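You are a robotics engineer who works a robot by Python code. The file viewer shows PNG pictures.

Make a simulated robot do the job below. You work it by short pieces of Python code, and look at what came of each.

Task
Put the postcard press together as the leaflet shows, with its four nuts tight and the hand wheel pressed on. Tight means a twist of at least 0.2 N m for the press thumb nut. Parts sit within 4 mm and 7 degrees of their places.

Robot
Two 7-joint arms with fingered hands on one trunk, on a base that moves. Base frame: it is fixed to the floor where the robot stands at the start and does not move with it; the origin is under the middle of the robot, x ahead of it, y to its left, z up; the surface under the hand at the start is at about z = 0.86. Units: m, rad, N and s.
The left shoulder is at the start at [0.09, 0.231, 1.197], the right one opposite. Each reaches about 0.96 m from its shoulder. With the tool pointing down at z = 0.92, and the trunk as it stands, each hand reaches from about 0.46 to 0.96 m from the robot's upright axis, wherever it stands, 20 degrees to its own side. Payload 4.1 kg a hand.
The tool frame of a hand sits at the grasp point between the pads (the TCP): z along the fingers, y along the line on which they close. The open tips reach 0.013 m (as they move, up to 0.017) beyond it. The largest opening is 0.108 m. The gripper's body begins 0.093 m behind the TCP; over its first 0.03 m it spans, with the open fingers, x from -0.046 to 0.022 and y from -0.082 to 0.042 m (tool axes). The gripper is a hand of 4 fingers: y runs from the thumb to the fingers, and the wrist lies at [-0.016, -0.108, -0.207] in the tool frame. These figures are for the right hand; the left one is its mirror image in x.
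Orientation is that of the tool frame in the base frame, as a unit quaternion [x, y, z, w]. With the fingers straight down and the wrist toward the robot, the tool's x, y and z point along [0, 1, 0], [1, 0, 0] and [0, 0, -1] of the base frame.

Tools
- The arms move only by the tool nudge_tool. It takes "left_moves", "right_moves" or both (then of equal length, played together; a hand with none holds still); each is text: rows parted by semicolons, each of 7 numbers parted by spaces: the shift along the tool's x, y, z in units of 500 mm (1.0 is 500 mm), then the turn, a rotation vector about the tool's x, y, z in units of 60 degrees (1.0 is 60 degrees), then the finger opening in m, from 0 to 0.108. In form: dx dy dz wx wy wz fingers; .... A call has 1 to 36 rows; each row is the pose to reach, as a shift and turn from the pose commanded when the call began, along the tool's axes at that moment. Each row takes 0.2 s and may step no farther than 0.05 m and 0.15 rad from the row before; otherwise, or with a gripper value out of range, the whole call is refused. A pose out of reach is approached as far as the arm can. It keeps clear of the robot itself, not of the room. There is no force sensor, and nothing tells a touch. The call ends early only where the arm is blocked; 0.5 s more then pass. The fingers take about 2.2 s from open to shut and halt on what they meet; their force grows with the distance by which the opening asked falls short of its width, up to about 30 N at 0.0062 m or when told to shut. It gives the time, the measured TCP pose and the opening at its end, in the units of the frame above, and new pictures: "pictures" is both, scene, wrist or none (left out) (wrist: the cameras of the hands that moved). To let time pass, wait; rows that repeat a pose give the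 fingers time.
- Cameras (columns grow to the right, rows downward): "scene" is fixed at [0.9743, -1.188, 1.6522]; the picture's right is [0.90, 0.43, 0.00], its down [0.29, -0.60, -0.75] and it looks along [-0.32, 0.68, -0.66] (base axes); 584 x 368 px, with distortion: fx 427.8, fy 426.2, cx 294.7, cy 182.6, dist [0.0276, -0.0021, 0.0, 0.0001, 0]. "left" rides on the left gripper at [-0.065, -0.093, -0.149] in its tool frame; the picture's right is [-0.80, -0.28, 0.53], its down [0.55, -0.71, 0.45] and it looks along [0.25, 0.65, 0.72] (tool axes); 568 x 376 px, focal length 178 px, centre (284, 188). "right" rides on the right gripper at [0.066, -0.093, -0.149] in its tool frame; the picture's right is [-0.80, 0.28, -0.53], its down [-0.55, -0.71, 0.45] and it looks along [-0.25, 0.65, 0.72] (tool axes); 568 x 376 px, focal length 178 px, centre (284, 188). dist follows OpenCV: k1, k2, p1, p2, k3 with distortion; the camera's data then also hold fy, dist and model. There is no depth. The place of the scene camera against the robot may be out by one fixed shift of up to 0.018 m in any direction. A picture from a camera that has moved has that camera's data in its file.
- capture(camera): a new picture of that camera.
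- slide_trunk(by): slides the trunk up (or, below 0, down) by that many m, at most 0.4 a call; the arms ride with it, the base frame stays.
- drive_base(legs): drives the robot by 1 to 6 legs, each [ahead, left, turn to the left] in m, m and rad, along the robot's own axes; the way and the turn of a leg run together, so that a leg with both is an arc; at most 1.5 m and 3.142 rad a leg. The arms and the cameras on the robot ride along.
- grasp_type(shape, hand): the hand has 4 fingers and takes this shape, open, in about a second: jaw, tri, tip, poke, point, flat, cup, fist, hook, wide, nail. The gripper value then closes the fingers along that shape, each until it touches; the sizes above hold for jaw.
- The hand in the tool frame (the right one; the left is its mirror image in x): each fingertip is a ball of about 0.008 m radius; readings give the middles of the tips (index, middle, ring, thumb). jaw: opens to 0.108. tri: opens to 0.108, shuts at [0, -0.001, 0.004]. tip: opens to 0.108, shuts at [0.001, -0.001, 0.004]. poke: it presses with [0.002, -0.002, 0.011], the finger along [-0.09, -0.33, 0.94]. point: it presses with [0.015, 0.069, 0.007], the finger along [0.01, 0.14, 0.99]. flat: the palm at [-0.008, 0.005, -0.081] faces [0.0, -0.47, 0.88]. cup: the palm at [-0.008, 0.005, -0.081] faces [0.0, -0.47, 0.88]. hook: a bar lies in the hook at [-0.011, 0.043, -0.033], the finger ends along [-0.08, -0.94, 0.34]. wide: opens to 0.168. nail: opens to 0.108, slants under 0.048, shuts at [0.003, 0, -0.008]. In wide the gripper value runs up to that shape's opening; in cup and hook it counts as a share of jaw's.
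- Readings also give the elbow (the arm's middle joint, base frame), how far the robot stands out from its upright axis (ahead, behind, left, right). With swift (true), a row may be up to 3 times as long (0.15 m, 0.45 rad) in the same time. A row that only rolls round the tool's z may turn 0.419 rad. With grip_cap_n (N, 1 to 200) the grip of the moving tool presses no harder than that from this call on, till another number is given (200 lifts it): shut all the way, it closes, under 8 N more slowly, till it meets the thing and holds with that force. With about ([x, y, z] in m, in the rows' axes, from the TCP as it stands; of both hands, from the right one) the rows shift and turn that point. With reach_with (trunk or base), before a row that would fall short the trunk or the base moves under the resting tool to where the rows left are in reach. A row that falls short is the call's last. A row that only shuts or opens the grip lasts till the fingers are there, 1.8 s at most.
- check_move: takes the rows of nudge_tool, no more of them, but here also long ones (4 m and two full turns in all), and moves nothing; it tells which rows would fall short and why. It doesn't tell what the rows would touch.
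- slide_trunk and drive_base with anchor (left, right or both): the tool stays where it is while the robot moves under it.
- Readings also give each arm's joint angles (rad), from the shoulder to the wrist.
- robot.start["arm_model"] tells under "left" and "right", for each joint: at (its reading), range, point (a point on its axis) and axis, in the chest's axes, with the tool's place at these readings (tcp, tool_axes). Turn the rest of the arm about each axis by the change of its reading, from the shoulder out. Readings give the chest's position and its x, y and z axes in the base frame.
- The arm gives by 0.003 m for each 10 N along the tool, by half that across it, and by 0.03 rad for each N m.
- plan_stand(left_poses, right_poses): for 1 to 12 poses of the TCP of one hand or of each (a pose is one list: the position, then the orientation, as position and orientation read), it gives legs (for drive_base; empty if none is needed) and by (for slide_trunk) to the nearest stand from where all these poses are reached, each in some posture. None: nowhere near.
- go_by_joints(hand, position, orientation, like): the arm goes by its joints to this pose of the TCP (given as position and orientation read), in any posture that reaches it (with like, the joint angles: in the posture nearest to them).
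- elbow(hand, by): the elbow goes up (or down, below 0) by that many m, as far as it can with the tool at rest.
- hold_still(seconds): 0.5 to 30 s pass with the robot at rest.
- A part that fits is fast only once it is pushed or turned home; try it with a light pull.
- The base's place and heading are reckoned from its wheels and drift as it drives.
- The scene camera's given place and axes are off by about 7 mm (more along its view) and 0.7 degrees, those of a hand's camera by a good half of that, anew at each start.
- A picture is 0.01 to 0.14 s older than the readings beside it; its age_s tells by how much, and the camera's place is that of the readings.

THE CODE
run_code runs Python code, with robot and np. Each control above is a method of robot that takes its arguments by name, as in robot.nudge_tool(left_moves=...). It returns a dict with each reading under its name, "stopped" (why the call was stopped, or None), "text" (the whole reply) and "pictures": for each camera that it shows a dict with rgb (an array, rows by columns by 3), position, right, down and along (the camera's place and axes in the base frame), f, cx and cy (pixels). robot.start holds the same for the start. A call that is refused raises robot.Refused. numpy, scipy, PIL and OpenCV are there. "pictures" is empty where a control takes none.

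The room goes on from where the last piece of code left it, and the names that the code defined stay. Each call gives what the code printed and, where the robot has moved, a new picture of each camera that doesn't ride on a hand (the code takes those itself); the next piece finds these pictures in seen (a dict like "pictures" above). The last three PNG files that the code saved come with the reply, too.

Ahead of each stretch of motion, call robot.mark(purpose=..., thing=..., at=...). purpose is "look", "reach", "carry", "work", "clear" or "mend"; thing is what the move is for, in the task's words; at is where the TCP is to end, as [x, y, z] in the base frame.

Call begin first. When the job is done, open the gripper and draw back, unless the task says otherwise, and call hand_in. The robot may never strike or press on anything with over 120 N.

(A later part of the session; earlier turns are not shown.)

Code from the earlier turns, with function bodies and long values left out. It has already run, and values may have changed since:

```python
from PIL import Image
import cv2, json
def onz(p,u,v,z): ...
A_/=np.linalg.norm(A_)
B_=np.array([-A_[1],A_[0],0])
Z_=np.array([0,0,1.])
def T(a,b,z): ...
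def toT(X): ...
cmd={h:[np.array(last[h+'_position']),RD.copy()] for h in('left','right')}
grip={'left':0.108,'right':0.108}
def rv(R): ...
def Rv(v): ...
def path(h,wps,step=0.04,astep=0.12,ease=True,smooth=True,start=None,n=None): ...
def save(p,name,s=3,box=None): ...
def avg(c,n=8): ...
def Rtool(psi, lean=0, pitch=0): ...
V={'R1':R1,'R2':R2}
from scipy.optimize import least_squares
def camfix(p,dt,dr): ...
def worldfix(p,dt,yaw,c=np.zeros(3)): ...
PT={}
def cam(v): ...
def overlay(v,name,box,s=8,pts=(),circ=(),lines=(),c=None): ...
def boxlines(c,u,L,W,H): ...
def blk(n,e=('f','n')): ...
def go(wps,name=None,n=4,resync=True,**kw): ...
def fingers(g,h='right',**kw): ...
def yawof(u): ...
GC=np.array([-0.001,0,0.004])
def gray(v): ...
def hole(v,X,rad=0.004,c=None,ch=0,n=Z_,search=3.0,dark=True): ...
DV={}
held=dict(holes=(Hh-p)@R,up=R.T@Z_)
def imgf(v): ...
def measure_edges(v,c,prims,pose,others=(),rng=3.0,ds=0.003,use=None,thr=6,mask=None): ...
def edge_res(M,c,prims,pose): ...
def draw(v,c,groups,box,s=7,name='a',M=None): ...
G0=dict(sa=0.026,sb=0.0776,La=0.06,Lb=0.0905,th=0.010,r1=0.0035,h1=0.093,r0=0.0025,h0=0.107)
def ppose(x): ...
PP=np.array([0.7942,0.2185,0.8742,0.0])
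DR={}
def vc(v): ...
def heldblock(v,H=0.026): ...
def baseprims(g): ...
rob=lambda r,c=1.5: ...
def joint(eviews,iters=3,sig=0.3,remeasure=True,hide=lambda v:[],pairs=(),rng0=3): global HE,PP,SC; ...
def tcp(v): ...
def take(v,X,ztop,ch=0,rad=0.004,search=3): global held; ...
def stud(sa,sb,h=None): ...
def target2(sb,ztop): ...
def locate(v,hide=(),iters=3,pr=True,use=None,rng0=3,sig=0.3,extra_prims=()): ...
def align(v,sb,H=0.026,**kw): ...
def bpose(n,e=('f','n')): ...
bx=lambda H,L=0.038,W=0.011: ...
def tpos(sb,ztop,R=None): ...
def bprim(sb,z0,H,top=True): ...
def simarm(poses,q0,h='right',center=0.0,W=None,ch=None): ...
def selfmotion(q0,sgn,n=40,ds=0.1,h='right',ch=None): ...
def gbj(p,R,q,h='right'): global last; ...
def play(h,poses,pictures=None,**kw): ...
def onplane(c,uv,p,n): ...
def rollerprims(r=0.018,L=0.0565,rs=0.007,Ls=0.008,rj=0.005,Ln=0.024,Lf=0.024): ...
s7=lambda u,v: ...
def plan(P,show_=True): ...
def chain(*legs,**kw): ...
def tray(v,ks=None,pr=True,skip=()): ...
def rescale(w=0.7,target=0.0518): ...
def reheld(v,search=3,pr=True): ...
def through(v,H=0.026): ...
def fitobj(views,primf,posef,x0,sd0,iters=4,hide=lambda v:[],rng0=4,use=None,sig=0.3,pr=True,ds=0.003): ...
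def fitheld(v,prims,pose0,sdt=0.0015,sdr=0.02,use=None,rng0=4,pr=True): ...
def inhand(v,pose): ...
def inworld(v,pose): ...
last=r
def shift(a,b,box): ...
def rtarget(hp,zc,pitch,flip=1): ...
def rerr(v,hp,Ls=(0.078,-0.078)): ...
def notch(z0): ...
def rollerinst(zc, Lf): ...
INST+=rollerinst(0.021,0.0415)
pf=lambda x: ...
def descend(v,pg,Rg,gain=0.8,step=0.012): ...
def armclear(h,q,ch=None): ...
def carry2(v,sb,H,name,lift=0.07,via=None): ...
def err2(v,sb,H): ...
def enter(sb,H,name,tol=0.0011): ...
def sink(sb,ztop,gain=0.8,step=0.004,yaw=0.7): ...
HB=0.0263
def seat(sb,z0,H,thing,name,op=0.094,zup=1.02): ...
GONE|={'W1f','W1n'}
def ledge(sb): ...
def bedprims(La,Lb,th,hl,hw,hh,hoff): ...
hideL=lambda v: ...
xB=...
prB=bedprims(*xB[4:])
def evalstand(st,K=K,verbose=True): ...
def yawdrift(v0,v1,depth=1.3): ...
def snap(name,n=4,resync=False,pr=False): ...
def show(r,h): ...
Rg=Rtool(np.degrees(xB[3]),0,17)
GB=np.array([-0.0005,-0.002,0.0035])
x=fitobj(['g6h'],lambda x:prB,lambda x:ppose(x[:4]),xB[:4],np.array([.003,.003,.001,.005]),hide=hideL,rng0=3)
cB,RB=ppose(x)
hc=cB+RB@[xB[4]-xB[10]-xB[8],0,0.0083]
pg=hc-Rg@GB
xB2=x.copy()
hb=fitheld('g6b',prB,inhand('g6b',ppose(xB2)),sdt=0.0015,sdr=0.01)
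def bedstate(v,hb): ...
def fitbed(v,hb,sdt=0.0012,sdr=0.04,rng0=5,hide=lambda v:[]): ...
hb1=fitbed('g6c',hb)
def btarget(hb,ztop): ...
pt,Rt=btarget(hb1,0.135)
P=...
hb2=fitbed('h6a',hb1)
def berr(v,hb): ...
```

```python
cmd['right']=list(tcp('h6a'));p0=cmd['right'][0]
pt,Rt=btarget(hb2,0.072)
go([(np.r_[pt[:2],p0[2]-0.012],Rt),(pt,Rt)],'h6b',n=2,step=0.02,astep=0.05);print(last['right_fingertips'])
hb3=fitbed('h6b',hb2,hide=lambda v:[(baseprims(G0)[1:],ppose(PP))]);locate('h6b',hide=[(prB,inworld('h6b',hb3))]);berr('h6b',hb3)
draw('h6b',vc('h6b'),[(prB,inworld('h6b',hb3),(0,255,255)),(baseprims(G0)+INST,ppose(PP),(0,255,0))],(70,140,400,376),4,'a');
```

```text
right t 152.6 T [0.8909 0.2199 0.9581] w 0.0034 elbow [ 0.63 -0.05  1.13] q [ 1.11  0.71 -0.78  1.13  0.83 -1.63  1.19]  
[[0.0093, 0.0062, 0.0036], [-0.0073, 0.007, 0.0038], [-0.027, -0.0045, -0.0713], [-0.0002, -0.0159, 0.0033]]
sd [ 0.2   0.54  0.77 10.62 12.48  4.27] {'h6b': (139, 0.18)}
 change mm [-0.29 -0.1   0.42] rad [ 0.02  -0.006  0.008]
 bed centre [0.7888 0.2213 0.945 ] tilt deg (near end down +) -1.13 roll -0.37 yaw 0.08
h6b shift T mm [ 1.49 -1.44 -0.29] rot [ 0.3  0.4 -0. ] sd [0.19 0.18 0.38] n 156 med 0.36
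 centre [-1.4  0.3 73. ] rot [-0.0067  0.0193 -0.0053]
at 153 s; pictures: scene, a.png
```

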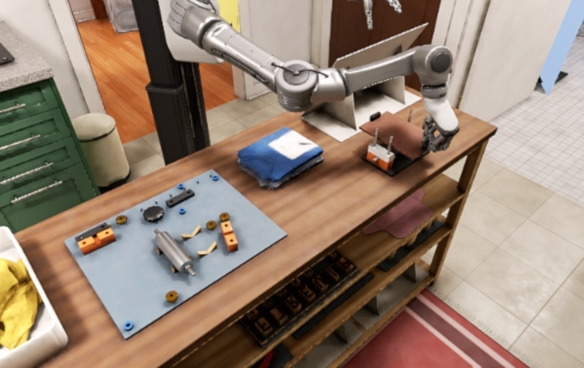

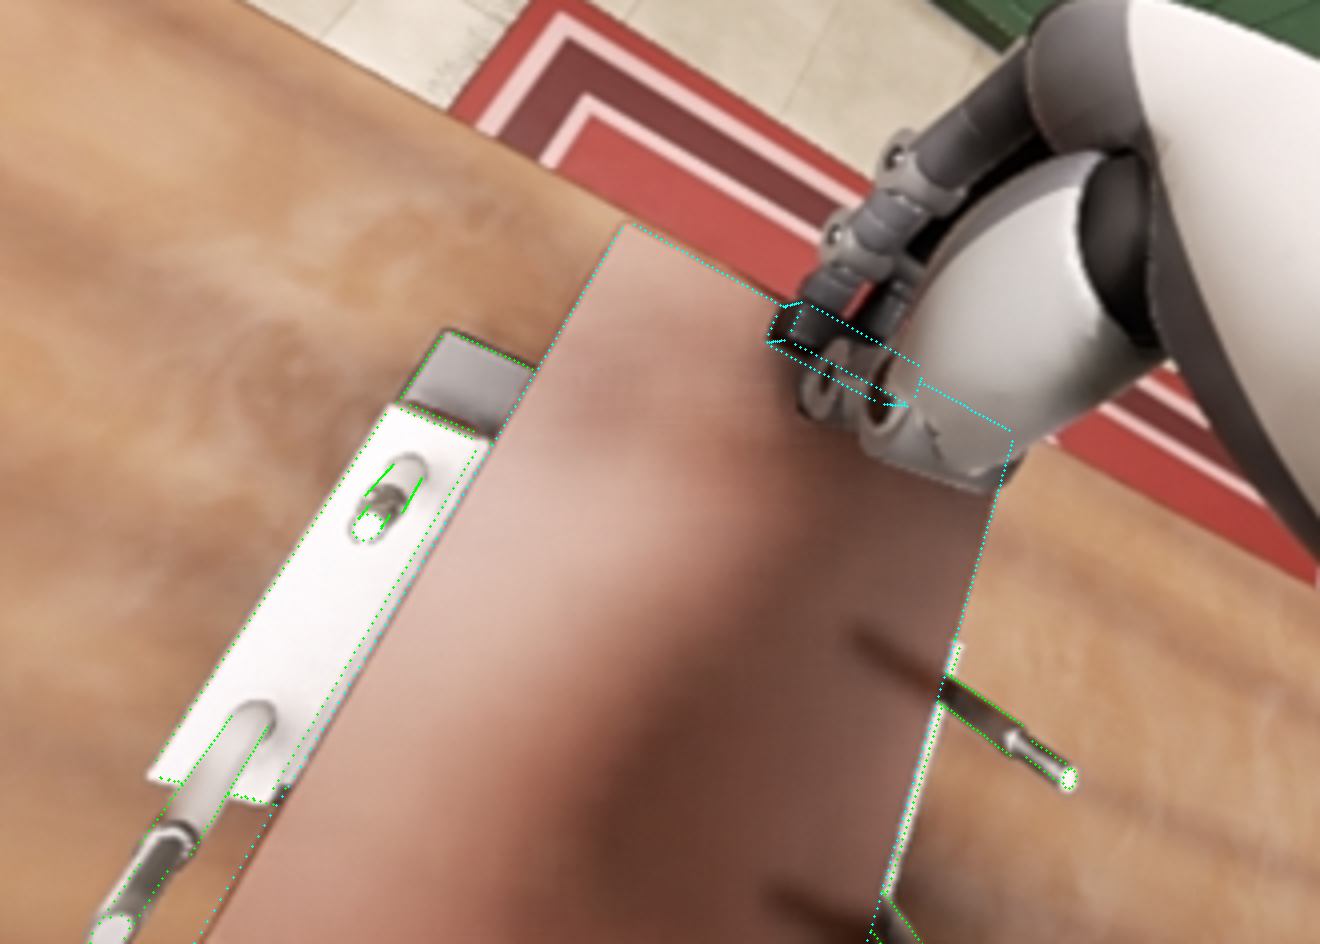

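```python
cmd['right']=list(tcp('h6b'));p0,R0c=cmd['right']
pt,Rt=btarget(hb3,0.055);f=0.7;Rt=Rv(f*rv(Rt@R0c.T))@R0c;pt=ppose(PP)[0]+0.055*Z_-Rt@hb3[0]
go([(pt,Rt)],'h6c',n=2,step=0.007);print(last['right_fingertips'])
hb4=fitbed('h6c',hb3,sdr=0.02,rng0=3,hide=lambda v:[(baseprims(G0)[1:],ppose(PP))]);locate('h6c',hide=[(prB,inworld('h6c',hb4))]);berr('h6c',hb4)
overlay('h6c','a',(90,180,350,376),5);
```

```text
right t 154.0 T [0.8913 0.2188 0.941 ] w 0.0048 elbow [ 0.63 -0.06  1.12] q [ 1.09  0.7  -0.78  1.13  0.81 -1.6   1.19]  
[[0.0119, 0.0051, 0.0036], [-0.0147, 0.0068, 0.0042], [-0.027, -0.0045, -0.0713], [-0.0004, -0.0168, 0.0025]]
sd [ 0.22  0.52  0.72  8.66 11.07  3.67] {'h6c': (137, 0.17)}
 change mm [-0.36 -1.13 -0.07] rad [ 0.029 -0.019  0.042]
 bed centre [0.7893 0.2219 0.9322] tilt deg (near end down +) -2.33 roll -1.88 yaw -1.63
h6c shift T mm [ 0.62 -0.85 -3.1 ] rot [ 0.5  0.1 -0.1] sd [0.18 0.18 0.33] n 162 med 0.3
 centre [-1.8  1.5 57.4] rot [-0.032   0.0408 -0.0344]
at 154 s; pictures: scene, a.png
```

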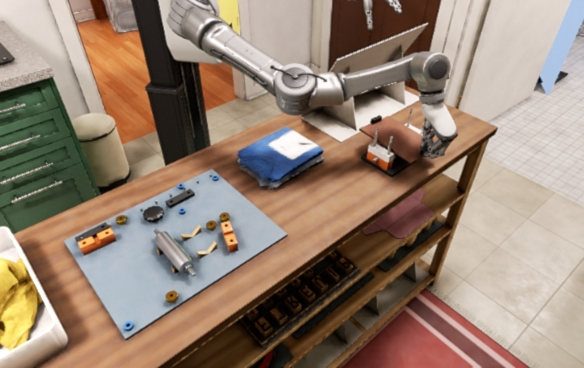

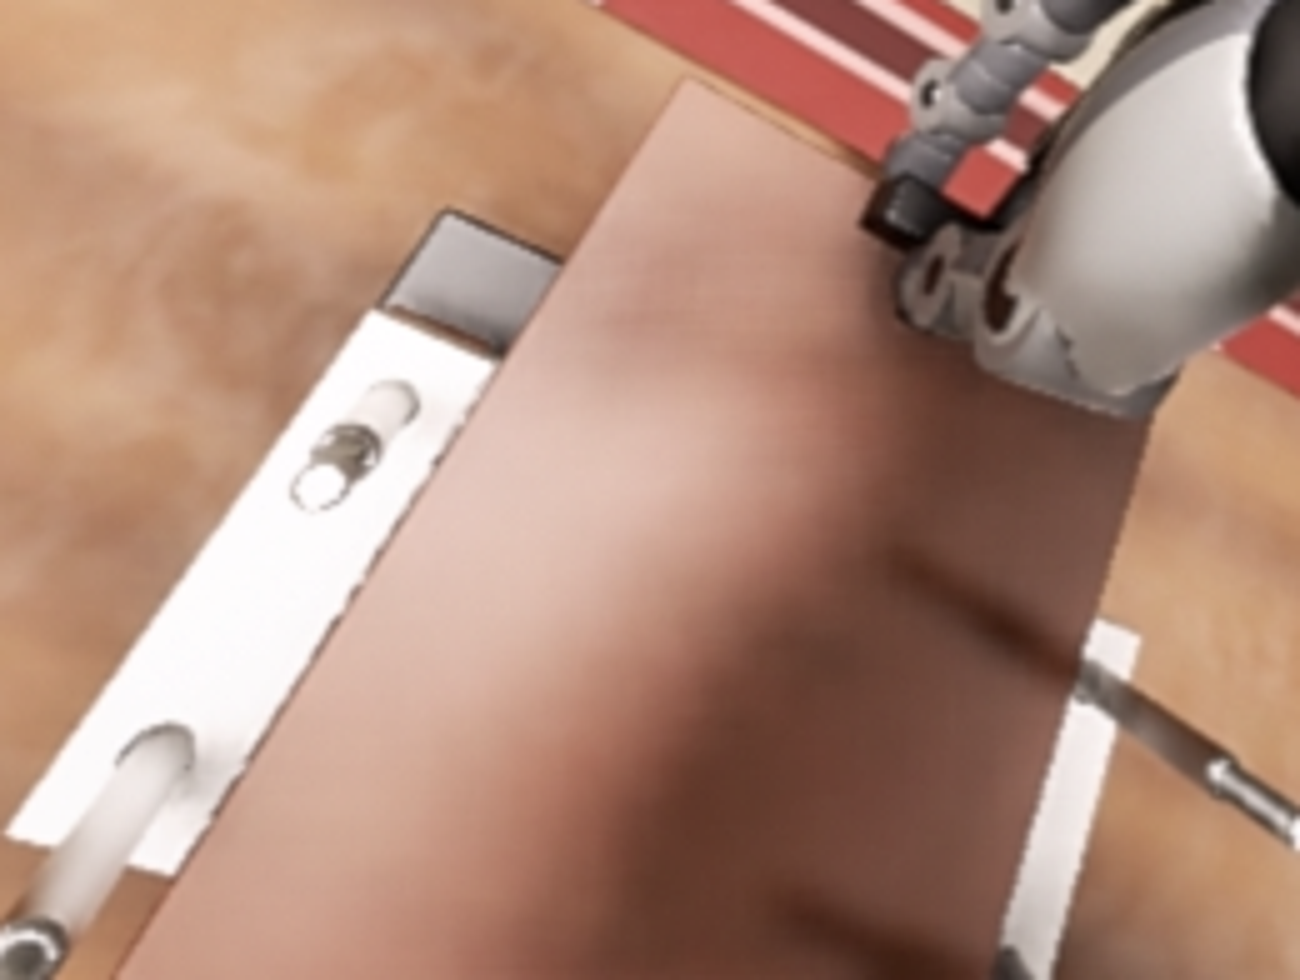

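```python
DV['h6c'][2]=-0.0015
cmd['right']=list(tcp('h6c'));p0,R0c=cmd['right']
pt,Rt=btarget(hb4,0.0455);f=0.7;Rt=Rv(f*rv(Rt@R0c.T))@R0c;pt=ppose(PP)[0]+0.046*Z_-Rt@hb4[0]
play('right',[(np.r_[pt[:2],0.6*p0[2]+0.4*pt[2]],Rt,0),(np.r_[pt[:2],0.25*p0[2]+0.75*pt[2]],Rt,0),(pt,Rt,0)]);snap('h6d',n=2);print(last['right_fingertips'])
hb5=fitbed('h6d',hb4,sdr=0.02,rng0=3,hide=lambda v:[(baseprims(G0)[1:]+INST,ppose(PP))]);locate('h6d',hide=[(prB,inworld('h6d',hb5))]);berr('h6d',hb5)
overlay('h6d','a',(90,180,350,376),5);
```

```text
right t 155.1 T [0.8934 0.2206 0.9316] w 0.0031 elbow [ 0.63 -0.06  1.11] q [ 1.06  0.71 -0.78  1.16  0.78 -1.56  1.2 ]  
[[0.0118, 0.0058, 0.003], [-0.0057, 0.0066, 0.0038], [-0.027, -0.0045, -0.0713], [0.0004, -0.0154, 0.003]]
sd [ 0.23  0.61  0.79 10.68 12.83  3.87] {'h6d': (129, 0.21)}
 change mm [ 0.83  2.94 -1.59] rad [ 0.022  0.005 -0.03 ]
 bed centre [0.7936 0.2197 0.9225] tilt deg (near end down +) -1.92 roll 0.21 yaw 0.87
h6d shift T mm [ 1.63  0.18 -2.69] rot [0.3 0.1 0.2] sd [0.16 0.17 0.34] n 157 med 0.35
 centre [ 3.5  0.3 48.2] rot [0.0037 0.0332 0.0082]
at 155 s; pictures: scene, a.png
```

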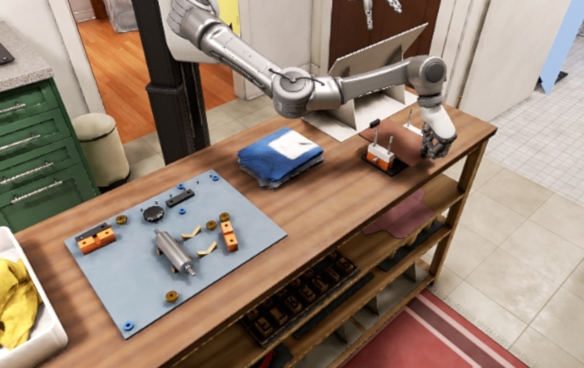

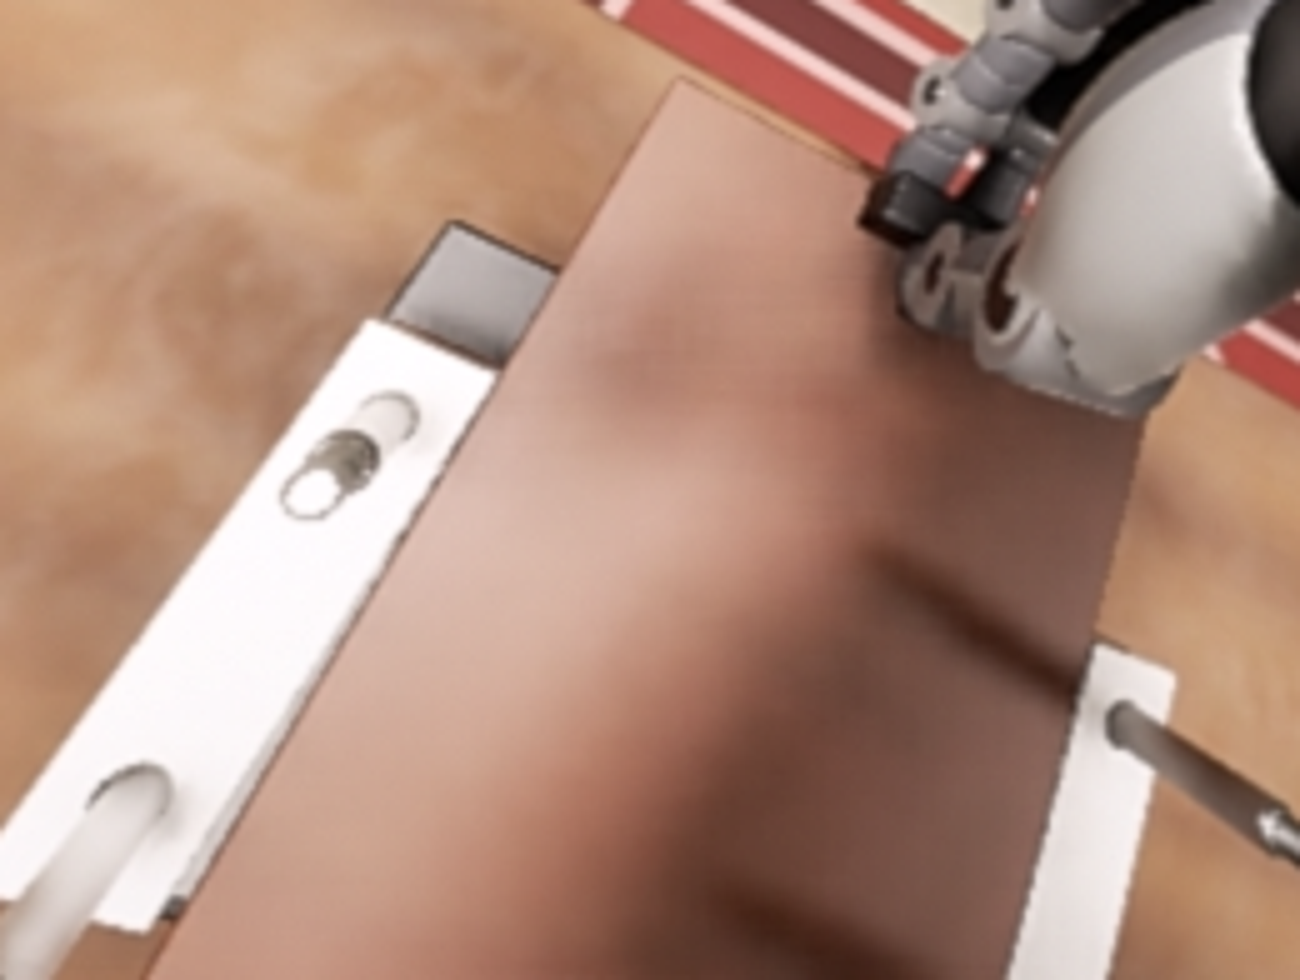

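```python
V['S6']=avg('scene',4)
pp,Rp=ppose(PP)
def polymask(poly,shape=(368,584)):
    m=np.zeros(shape,np.uint8);cv2.fillPoly(m,[np.array(poly,np.int32)],1);return m
pose=lambda x:(pp+Rp@x[:3],Rp@Rv(x[3:]))
hid=lambda v:[(baseprims(G0)[1:]+INST,ppose(PP))]+([([('cyl',[0,0,0],2,0.045,0.15)],(tcp('h6d')[0]+0.13*Z_-0.01*A_,np.eye(3)))] if v[0]=='S' else [])
x=fitobj(['h6d','S6'],lambda x:prB,pose,[0.003,0,0.048,0,0.03,0.008],np.array([.003,.002,.003,.02,.02,.02]),hide=hid,rng0=2.5);print(x*1000)
draw('S6',vc('S6'),[(prB,pose(x),(0,255,255)),(baseprims(G0)+INST,ppose(PP),(0,255,0))],(350,105,465,185),11,'a');
```

```text
sd [0.43 0.15 0.37 5.88 7.77 2.95] {'h6d': (69, 0.21), 'S6': (137, 0.32)}
[ 3.7073  0.312  48.5108 12.3757 52.265   7.2742]
at 155 s; pictures: a.png
```

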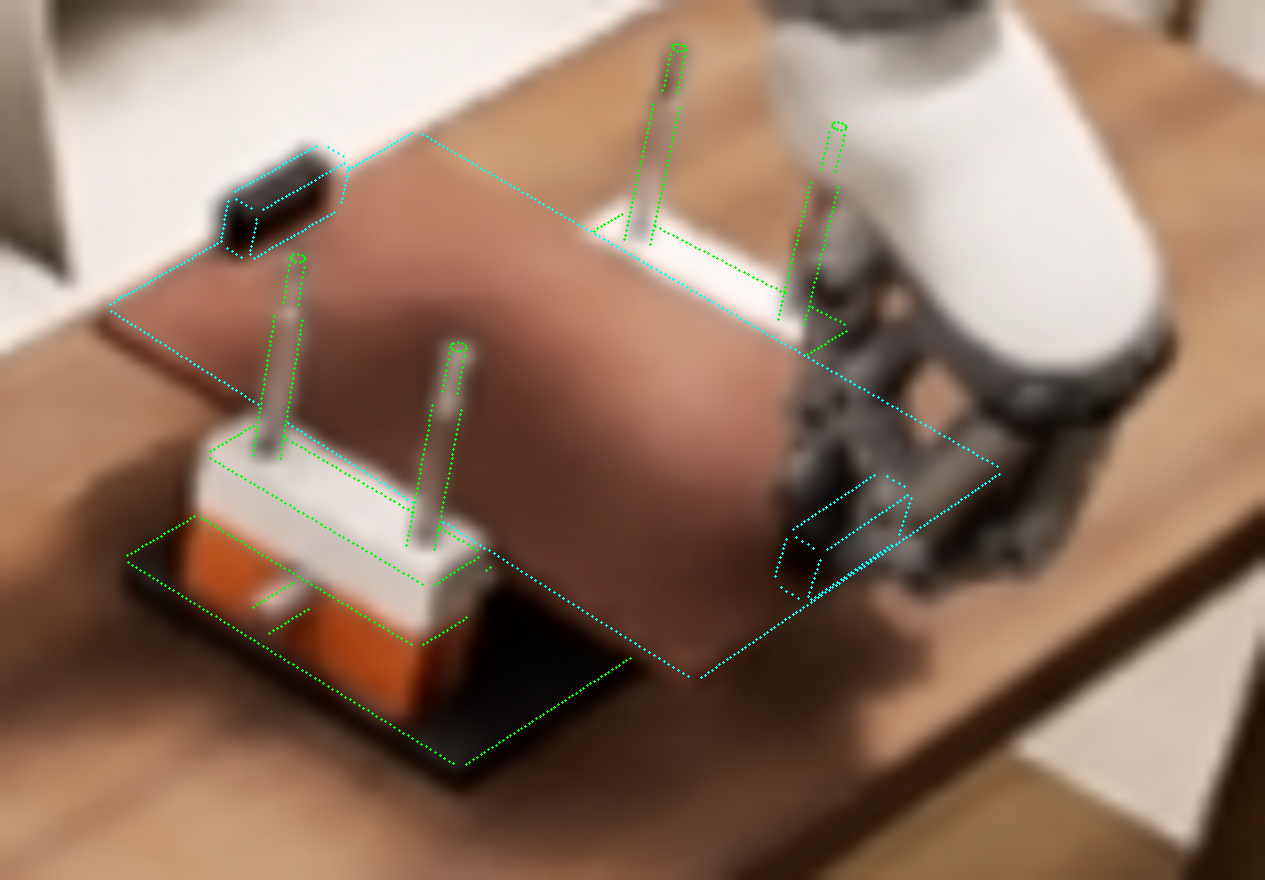

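```python
p0,R0c=cmd['right']
p1=p0+T(-0.0028,0.0005,0.0025)
play('right',[(0.5*(p0+p1),R0c,0),(p1,R0c,0),(p1,R0c,0.026)])
robot.mark(purpose='clear',thing='bed',at=(p1+0.1*Z_).tolist())
go([(p1+0.03*Z_,None,0.03),(p1+0.095*Z_-0.02*A_,None,0.045)],'u7',step=0.03)
V['S7']=avg('scene',4)
bedI=lambda x:[(k,(np.array(c)+[x[0],x[1],x[2]]).tolist(),h,*rest) for k,c,h,*rest in prB]
locate('u7',hide=[(prB,pose([0,0,0.0455,0,0,0]))])
hid=lambda v:[(baseprims(G0)[1:]+INST,ppose(PP))]+([([('cyl',[0,0,0],2,0.045,0.15)],(tcp('u7')[0]+0.13*Z_-0.01*A_,np.eye(3)))] if v[0]=='S' else [])
x=fitobj(['u7','S7'],lambda x:prB,pose,[0.0,0,0.0455,0,0.0,0.0],np.array([.003,.002,.002,.005,.005,.02]),hide=hid,rng0=2.5);print(x*1000)
draw('u7',vc('u7'),[(prB,pose(x),(0,255,255)),(baseprims(G0)+INST,ppose(PP),(0,255,0))],(110,170,380,376),5,'a');
save(V['S7'],'b',11,(350,105,465,185))
```

```text
right t 157.2 T [0.8892 0.2198 0.9328] w 0.0279 elbow [ 0.63 -0.06  1.11] q [ 1.06  0.72 -0.78  1.18  0.78 -1.57  1.2 ]  
right t 158.6 T [0.87   0.22   1.0299] w 0.0443 elbow [ 0.64 -0.07  1.15] q [ 1.14  0.78 -0.72  1.31  0.84 -1.76  1.23]  
u7 shift T mm [ 0.79 -1.68  0.11] rot [ 0.3  0.  -0.5] sd [0.23 0.25 0.46] n 234 med 0.34
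sd [0.17 0.16 0.27 3.69 3.18 2.83] {'u7': (187, 0.29), 'S7': (214, 0.22)}
[-1.6106  0.382  48.5427  1.5036  0.5268 14.3546]
at 159 s; pictures: scene, a.png, b.png
```

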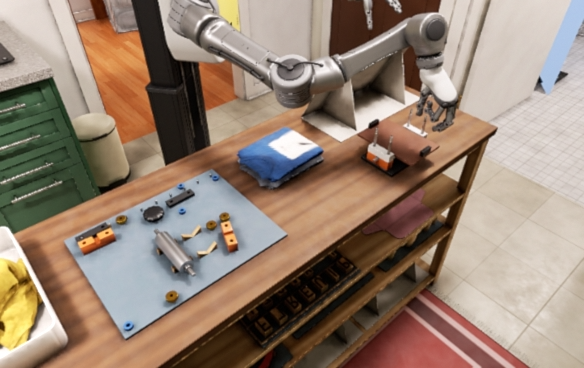

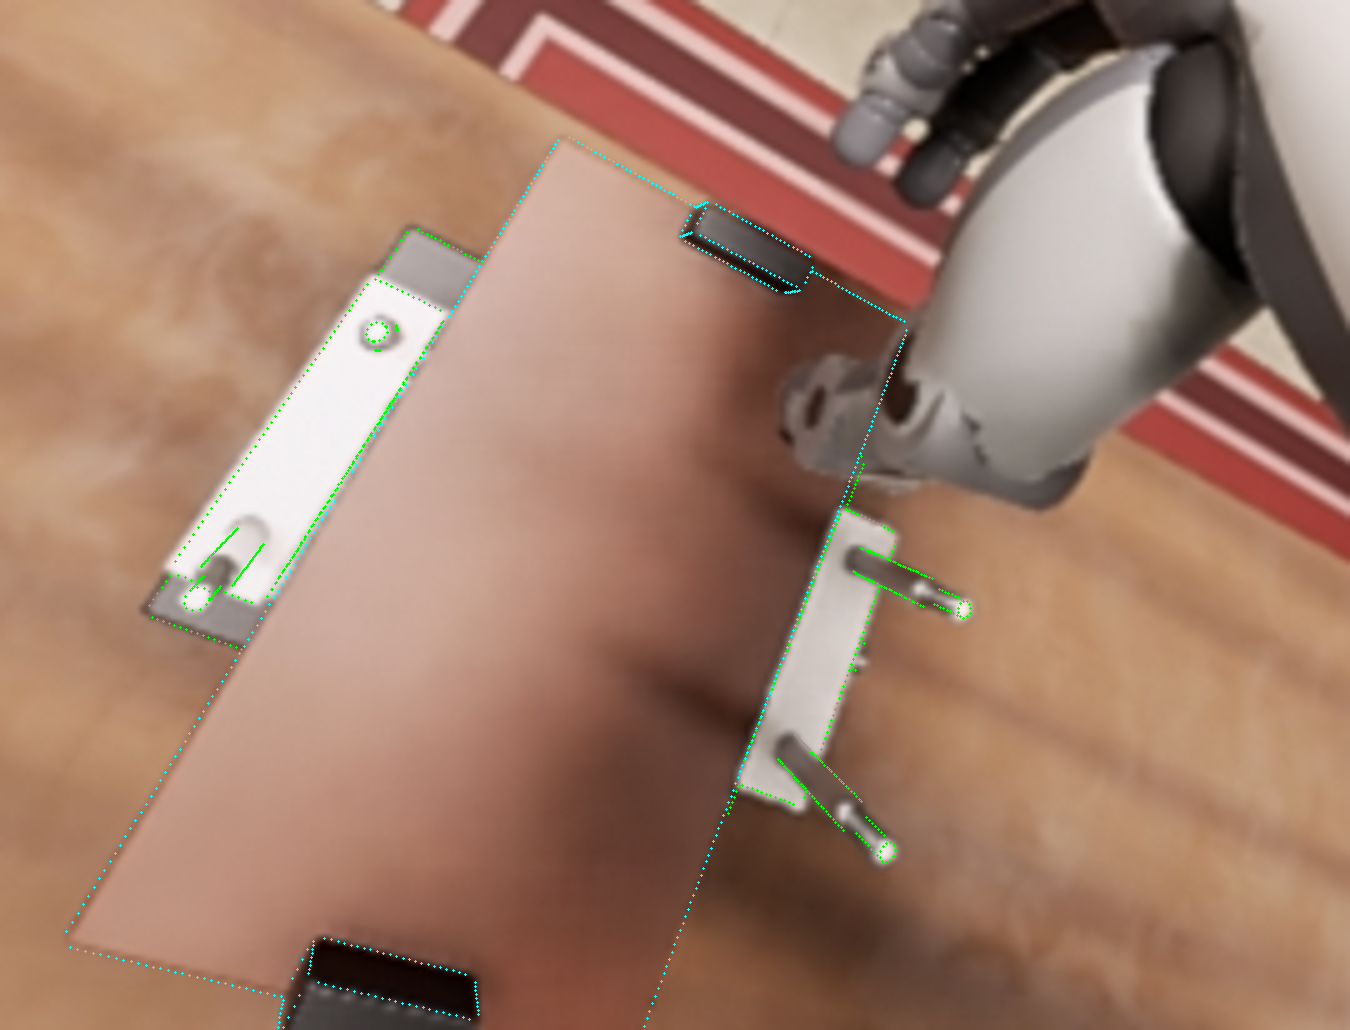

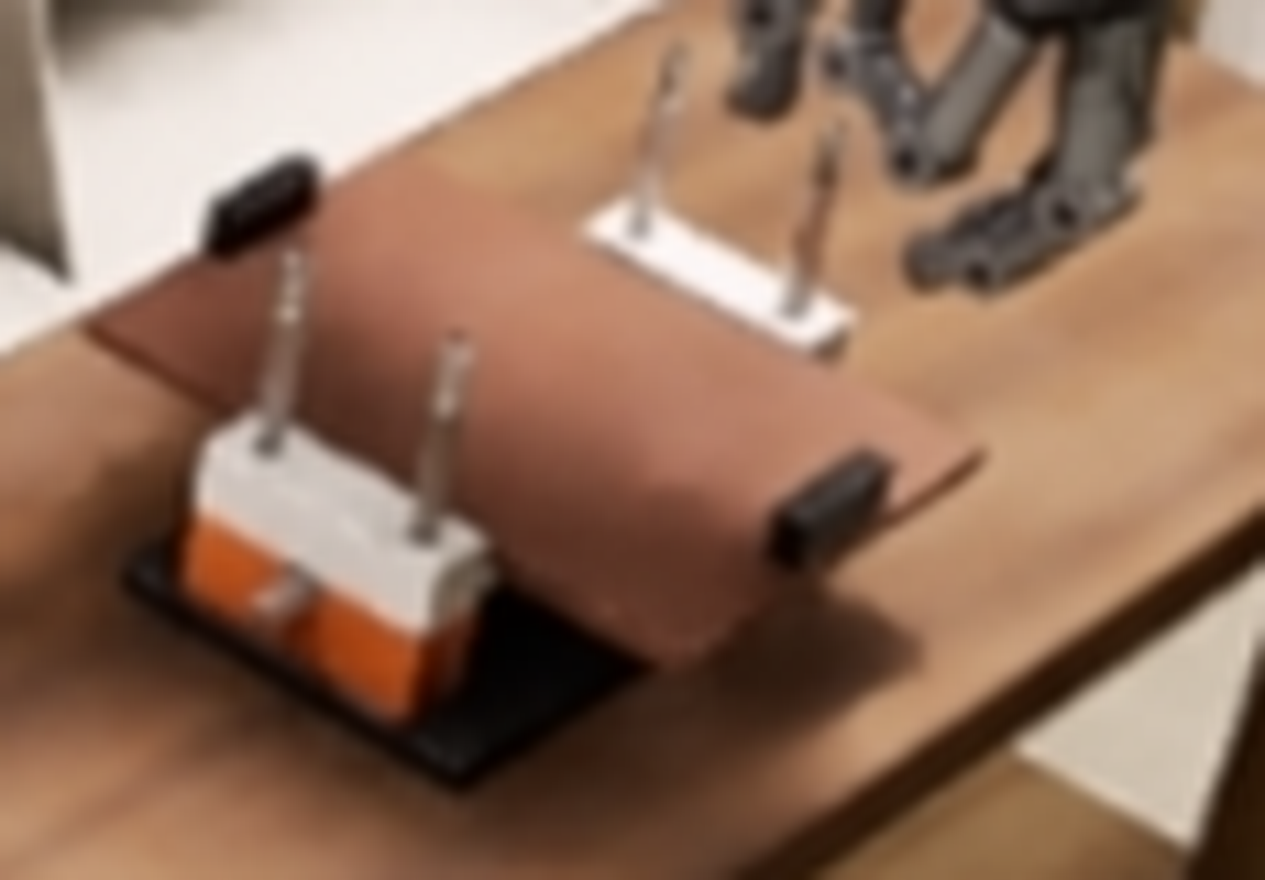

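```python
xbed=x.copy()
lower=[bprim(1,0,HB),bprim(-1,0,HB)]
pf=lambda x:[('box',[x[3+2*i],sb*G0['sb']+x[4+2*i],HB+x[0]/2],np.array([x[1],x[2],x[0]/2]),'top') for i,sb in enumerate((1,-1))]
def relocate(v,hide=(),use=None): 
    DV.pop(v,None);locate(v,hide=hide,use=use or list(range(9)),pr=True)
hb_=[(prB,pose(xbed))]
for v in('u5','u6'): relocate(v)
relocate('u7',hb_);relocate('h6d',hb_);relocate('s4');relocate('s5')
for vs in (['u5','u6','u7'],['u5','u7','s4','s5','h6d'],['S7','u7']):
    x=fitobj(vs,pf,lambda x:ppose(PP),[0.0205,0.0383,0.0112,0,0,0,0],np.array([.003,.001,.001,.0005,.0005,.0005,.0005]),hide=lambda v:[(baseprims(G0)[1:],ppose(PP))]+(hb_ if v in('u7','h6d','S7') else []),rng0=2.2);print(x*1000)
```

```text
u5 shift T mm [-1.38  0.66 -0.48] rot [-0.5 -0.2  0.1] sd [0.26 0.26 0.44] n 295 med 0.16
u6 shift T mm [ 0.03 -0.39 -0.38] rot [-0.3  0.   0.1] sd [0.27 0.27 0.44] n 291 med 0.14
u7 shift T mm [ 0.82 -1.37  1.29] rot [ 0.2 -0.  -0.5] sd [0.23 0.25 0.54] n 170 med 0.23
h6d shift T mm [ 1.53  0.5  -0.34] rot [ 0.4 -0.  -0.1] sd [0.17 0.17 0.38] n 109 med 0.3
s4 shift T mm [ 0.5   0.69 -0.39] rot [ 0.4 -0.4 -0.1] sd [0.22 0.18 0.65] n 145 med 0.15
s5 shift T mm [-0.49  0.47  0.04] rot [-0.1  0.   0.3] sd [0.17 0.18 0.23] n 226 med 0.11
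sd [0.37 0.17 0.12 0.21 0.19 0.23 0.22] {'u5': (70, 0.11), 'u6': (71, 0.1), 'u7': (54, 0.15)}
[20.3083 38.5412 11.6394  0.436   0.4573 -0.2197  0.1213]
sd [0.2  0.12 0.1  0.14 0.13 0.19 0.23] {'u5': (71, 0.16), 'u7': (54, 0.3), 's4': (35, 0.23), 's5': (53, 0.13), 'h6d': (45, 0.17)}
[21.4315 38.3389 11.5527  0.3885  0.0656 -0.3439  0.2863]
sd [0.56 0.26 0.41 0.34 0.39 0.28 0.41] {'S7': (45, 0.18), 'u7': (54, 0.17)}
[22.9515 38.4004 11.2336  0.1159  0.8044 -0.1645  0.796 ]
at 159 s; pictures: none, as the robot has not moved
```

```python
HW=0.021
x=fitobj(['u7'],lambda x:prB,pose,xbed,np.array([.002,.002,.001,.002,.002,.01]),hide=lambda v:[(baseprims(G0)[1:],ppose(PP))],rng0=2);print(x*1000);xbed=x.copy()
def wprim(sb): return ('box',[0,sb*G0['sb'],HB+HW/2],np.array([0.0384,0.0115,HW/2]),'top')
INST=lower+rollerinst(0.021,0.0435)+[wprim(1),wprim(-1)]
EXTRA=[(prB,pose(xbed))]   # hides, and is a feature in its own pose
def locate(v,hide=(),iters=3,pr=True,use=None,rng0=3,sig=0.3,bed=True):
    prims=baseprims(G0)+INST;po=ppose(PP);pb=pose(xbed)
    x=np.r_[DV.get(v,np.zeros(3)),DR.get(v,np.zeros(3))]
    cf=lambda x:worldfix(camfix(cam(v),np.zeros(3),x[3:]),x[:3],0)
    use=use or [i for i,q in enumerate(prims) if i<9 or (q[0]=='box' and abs(q[2][2]-HB/2)<1e-4) or (q[0]=='box' and q[2][2]<0.007)]
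    for it in range(iters):
        rg=rng0 if it==0 else 1.6
        M=measure_edges(v,cf(x),prims,po,others=list(hide)+[(prB,pb)],rng=rg,use=use)
        M2=measure_edges(v,cf(x),prB,pb,others=list(hide)+[(prims,po)],rng=rg,ds=0.005) if bed else []
        s=least_squares(lambda x:np.r_[rob(edge_res(M,cf(x),prims,po)/sig)*0.4,rob(edge_res(M2,cf(x),prB,pb)/sig)*0.25,x[:3]/0.0012,x[3:]/0.0008],x,x_scale=1e-3);x=s.x
    DV[v],DR[v]=x[:3],x[3:];e=edge_res(M,cf(x),prims,po);e2=edge_res(M2,cf(x),prB,pb);sd=np.sqrt(np.diag(np.linalg.inv(s.jac.T@s.jac)))
    if pr: print(v,'shift',(toT(x[:3])*1000).round(2),'sd',(sd[:3]*1000).round(2),'n',len(e),len(e2),'med',np.median(np.abs(e)).round(2),np.median(np.abs(e2)).round(2) if len(e2) else '')
def pressgroups(): return [(baseprims(G0)+INST,ppose(PP),(0,255,0)),(prB,pose(xbed),(255,255,0))]
cmd['right']=list(tcp('u7'))
c,u=blk('O2');Rg=Rtool(yawof(u),22,3);pg=c-0.0075*Z_-Rg@GC
Pa=path('right',[(T(0.83,0.0,1.035),Rtool(0,14,8),0.075),(pg+0.11*Z_+0.06*B_+0.01*A_,Rg,0.088),(pg+0.035*Z_,Rg)]);plan(Pa)
plan(Pa+path('right',[(pg,Rg),(pg+0.07*Z_,),(T(0.77,-0.15,1.02),Rtool(0,22,3)),(T(0.792,0.297,1.03),),(T(0.792,0.297,0.94),)],start=Pa[-1][:2]));
```

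```text
sd [0.17 0.17 0.37 1.96 1.97 2.44] {'u7': (195, 0.25)}
[-1.7762  0.1616 48.746   1.4114  0.4597 17.6868]
rows 18 err 0.0 end q [-0.64  0.92  0.76  1.97  1.06 -1.12  0.78] min margin [0.52 1.21 1.78 0.38 1.8  0.27 1.7 ] j6 -1.74 -1.12 j2max 1.35 elbow end [ 0.31 -0.49  1.05] min elbow z 1.045 leaf 0.119
rows 42 err 0.0 end q [ 0.82  0.73 -0.74  1.69  0.5  -1.41  1.65] min margin [0.5  1.13 1.76 0.29 1.77 0.27 1.35] j6 -1.74 -1.09 j2max 1.35 elbow end [ 0.61 -0.11  1.04] min elbow z 1.036 leaf 0.035
at 159 s; pictures: none, as the robot has not moved
```

```python
robot.mark(purpose='reach',thing='third orange bearing block',at=pg.tolist())
play('right',Pa);snap('g7h');tray('g7h',skip=['O2f','O2n']);p,R=tcp('g7h');print(toT(p-cmd['right'][0])*1000)
uv=[hole('g7h',PT[k],c=vc('g7h'),search=4) for k in('O2f','O2n')];print(uv,[toT(onz(vc('g7h'),*u[0],PT['O2f'][2])-PT[k])*1000 for u,k in zip(uv,('O2f','O2n'))])
overlay('g7h','a',(170,160,390,350),5,pts=[PT[k] for k in PT if k[0] in 'OWNPT' and k not in GONE],lines=boxlines(c,u,0.076,0.022,0.026),c=vc('g7h'));
```

```text
right t 163.3 T [ 0.7502 -0.3667  0.9242] w 0.09 elbow [ 0.31 -0.48  1.03] q [-0.61  0.89  0.78  1.99  1.04 -1.17  0.76]  
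g7h shift T mm [-0.7869 -1.6561 -0.112 ] res {'N1': [0.1, 0.1]}
[-1.3743 -0.7088 -2.0354]
[(array([283.5324, 214.119 ]), np.float64(0.9099308468324514)), (array([263.031 , 250.4123]), np.float64(0.9757849132801859))] [array([-1.4016,  1.0767,  0.    ]), array([ 0.6551,  7.4352, -0.076 ])]
at 163 s; pictures: scene, a.png
```

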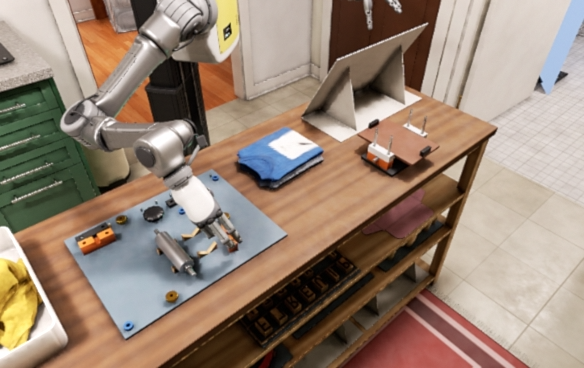

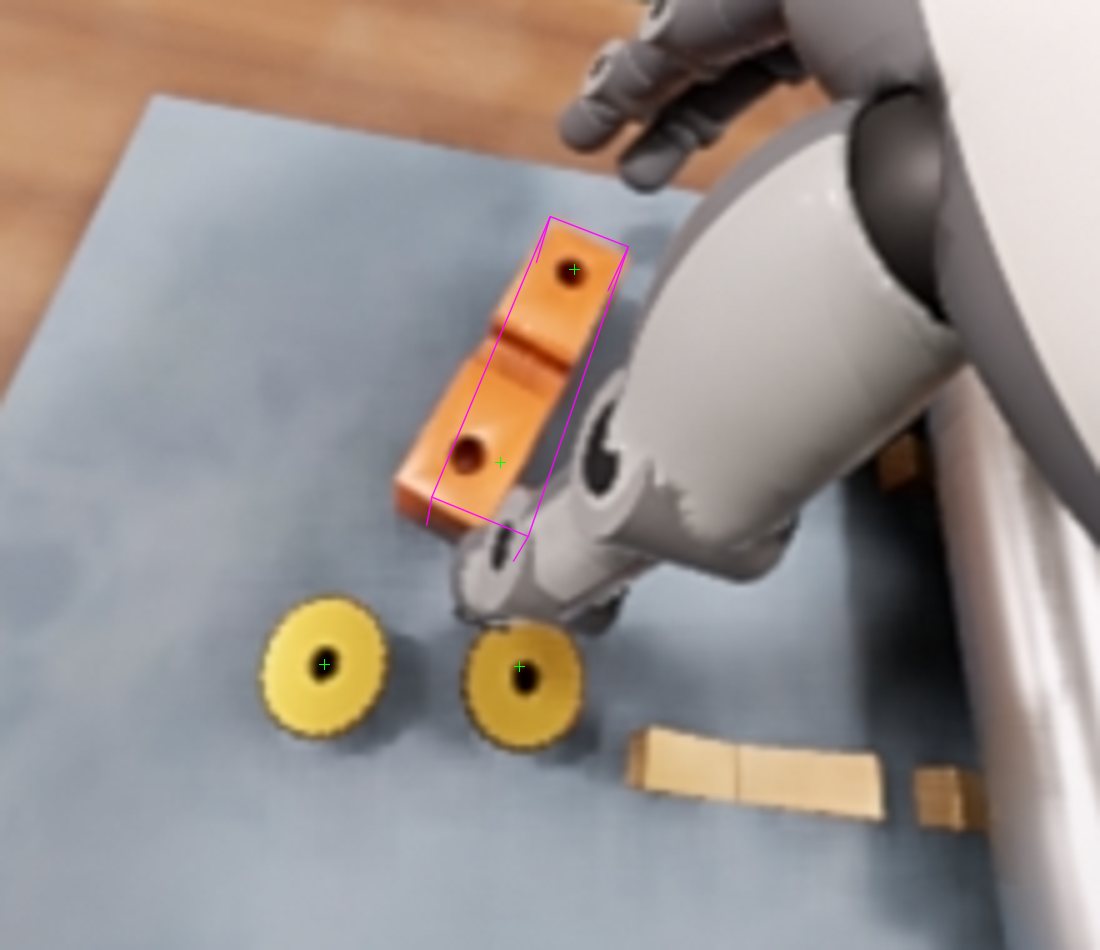

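```python
DV['g7h']=DV['g7h']*0.4
for k in('O2f','O2n'): PT[k]=onz(vc('g7h'),*hole('g7h',PT[k]+(0.006*B_ if k=='O2n' else 0),c=vc('g7h'),search=3)[0],PT[k][2])
for k in('N1','N2'): PT[k]=onz(vc('g7h'),*hole('g7h',PT[k],0.0025,c=vc('g7h'),search=3)[0],PT[k][2]);print(k,toT(PT[k]))
c,u=blk('O2');print(np.linalg.norm(u),yawof(u));Rg=Rtool(yawof(u),22,3);pg=c-0.0075*Z_-Rg@GC
p,R=tcp('g7h');cmd['right'][0]=0.2*cmd['right'][0]+0.8*p
go([(pg+0.018*Z_,Rg,0.088),(pg,Rg)],step=0.012,astep=0.08)
fingers(0.0,grip_cap_n=15);snap('g7b');tray('g7b',skip=['O2f','O2n'])
take('g7b',[PT['O2f'],PT['O2n']],PT['O2f'][2]);print(held,toT(tcp('g7b')[0]-pg)*1000);GONE|={'O2f','O2n'}
assert 0.066<last['right_width']<0.076
robot.mark(purpose='carry',thing='third orange bearing block',at=T(0.792,0.297,0.94).tolist())
carry2('g7b',1,HB,'h7a',via=[(T(0.77,-0.15,1.02),Rtool(-3,22,3))])
draw('h7a',vc('h7a'),pressgroups()+[(*heldblock('h7a'),(0,255,255))],(190,150,460,376),5,'a');
```

```text
N1 [ 0.6874 -0.33    0.8812]
N2 [ 0.6901 -0.3707  0.8812]
0.051849838127436196 -19.765807666219807
right t 164.6 T [ 0.7513 -0.3602  0.8916] w 0.09 elbow [ 0.3  -0.47  1.  ] q [-0.57  0.81  0.7   2.01  0.85 -1.17  0.91]  
right t 166.1 T [ 0.7514 -0.3603  0.8914] w 0.0705 elbow [ 0.3  -0.47  1.  ] q [-0.57  0.81  0.7   2.01  0.85 -1.17  0.91]  
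[[0.0087, 0.0419, 0.0039], [-0.0095, 0.0413, 0.0042], [-0.0268, -0.0075, -0.0649], [-0.005, -0.0454, 0.0028]]
g7b shift T mm [-0.1236 -1.5031  0.2394] res {'N1': [-0.0, 0.0], 'N2': [0.1, -0.0]}
holes on the mat [[ 0.7752 -0.3678  0.8933]
 [ 0.7266 -0.3503  0.8933]] spacing 51.69328260571342
{'holes': array([[ 0.0002,  0.0249, -0.0055],
       [ 0.0001, -0.0267, -0.0028]]), 'up': array([ 0.3741, -0.051 , -0.926 ]), 'ch': 0, 'rad': 0.004} [-1.4693  2.0176 -0.572 ]
rows 25 err 0.0 end q [ 0.79  0.69 -0.72  1.65  0.47 -1.39  1.62] min margin [0.57 1.09 1.78 0.3  1.87 0.42 1.38] j6 -1.59 -1.19 j2max 1.23 elbow end [ 0.6  -0.11  1.03] min elbow z 1.01 leaf 0.035
right t 171.6 T [0.7946 0.2981 1.0172] w 0.0631 elbow [ 0.62 -0.1   1.07] q [ 0.9   0.73 -0.63  1.74  0.57 -1.57  1.6 ]  
h7a shift [ 0.98 -0.25 -0.22] sd [0.26 0.34 0.58] n 77 60 med 0.25 0.17
 slip mm [-2.87  2.9  -1.14] rad [0.016 0.003 0.055] res [-0.07 -0.18 -0.02  0.17]
 top-stud [ 5.04 -2.22 38.17] bottom-stud [ 4.12 -2.16 11.89]
 top-stud [ 5.4   0.27 39.98] bottom-stud [ 4.48  0.34 13.7 ]
true-cmd [2.2776 2.0877 1.9511] clear 0.04669495903841234
at 172 s; pictures: scene, a.png
```

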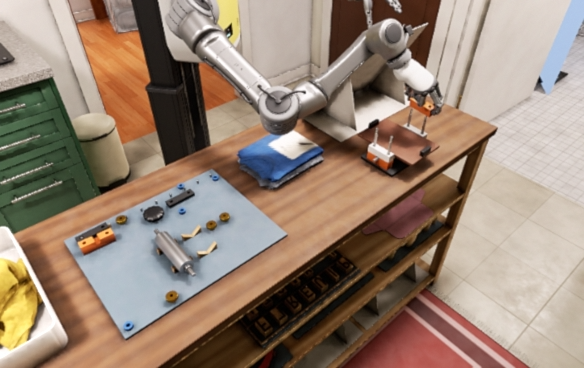

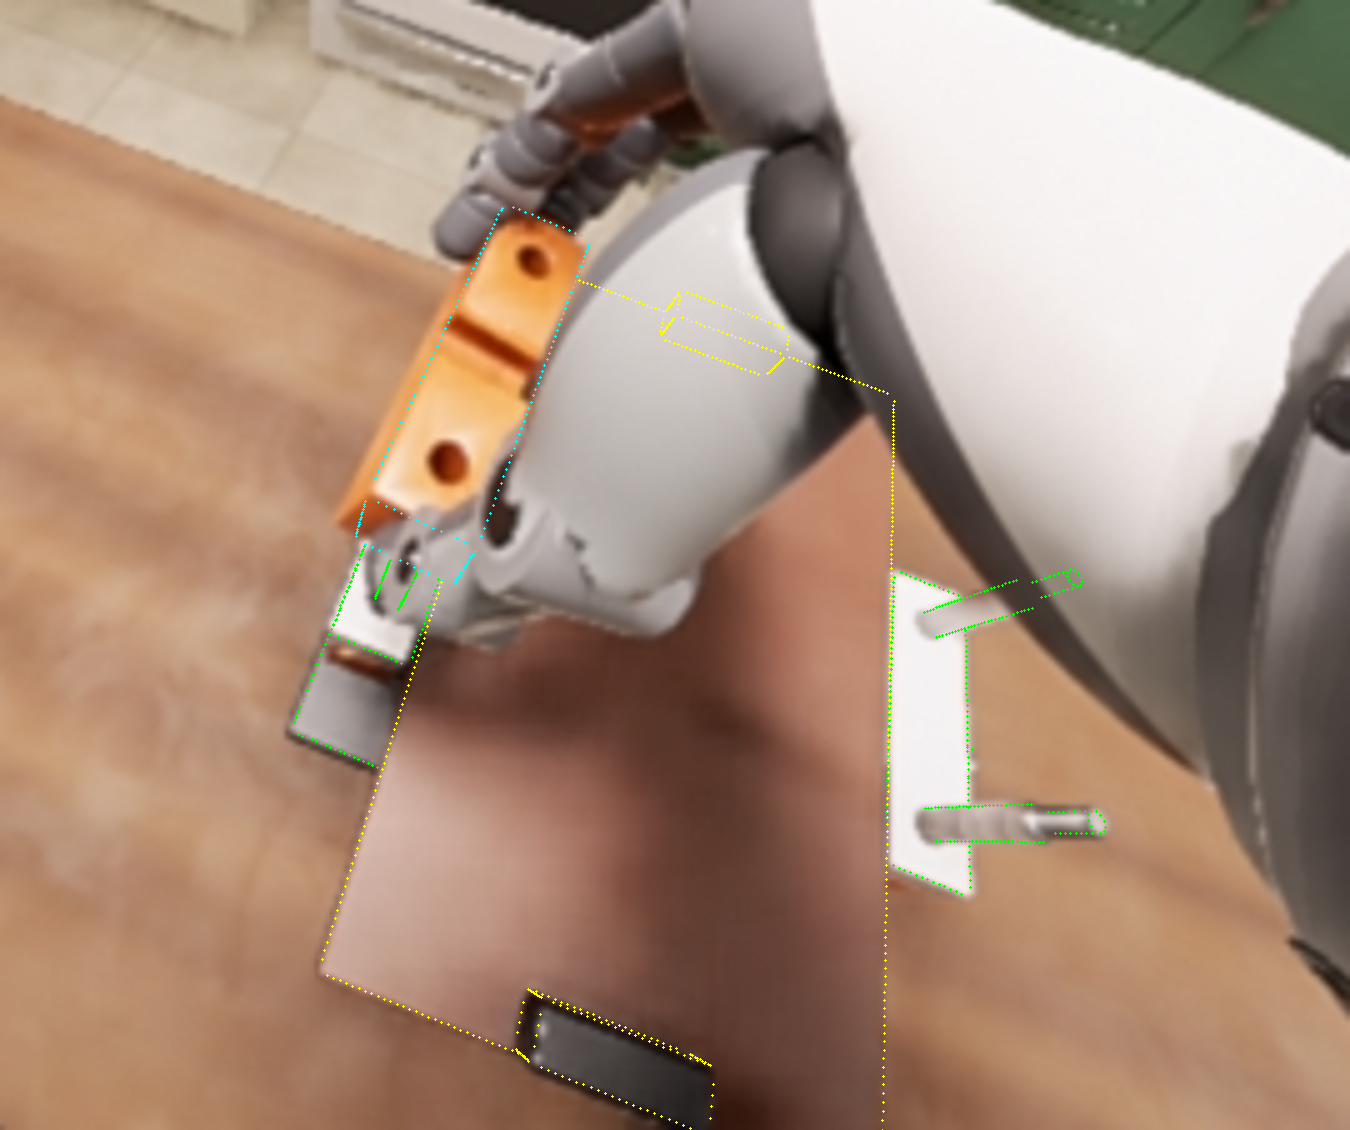

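```python
import inspect
pr,po=heldblock('h7a',HB)
draw('h7a',vc('h7a'),[(pr,po,(0,255,255))],(215,130,375,300),6,'a')
Image.fromarray(overlay('h7a',None,(215,130,375,300),6,c=vc('h7a'))).save('b.png')
r=robot.capture(camera='scene'); Image.fromarray(r['pictures']['scene']['rgb']).resize((1168,736),Image.LANCZOS).save('c.png')
```

```text
at 172 s; pictures: a.png, b.png, c.png
```

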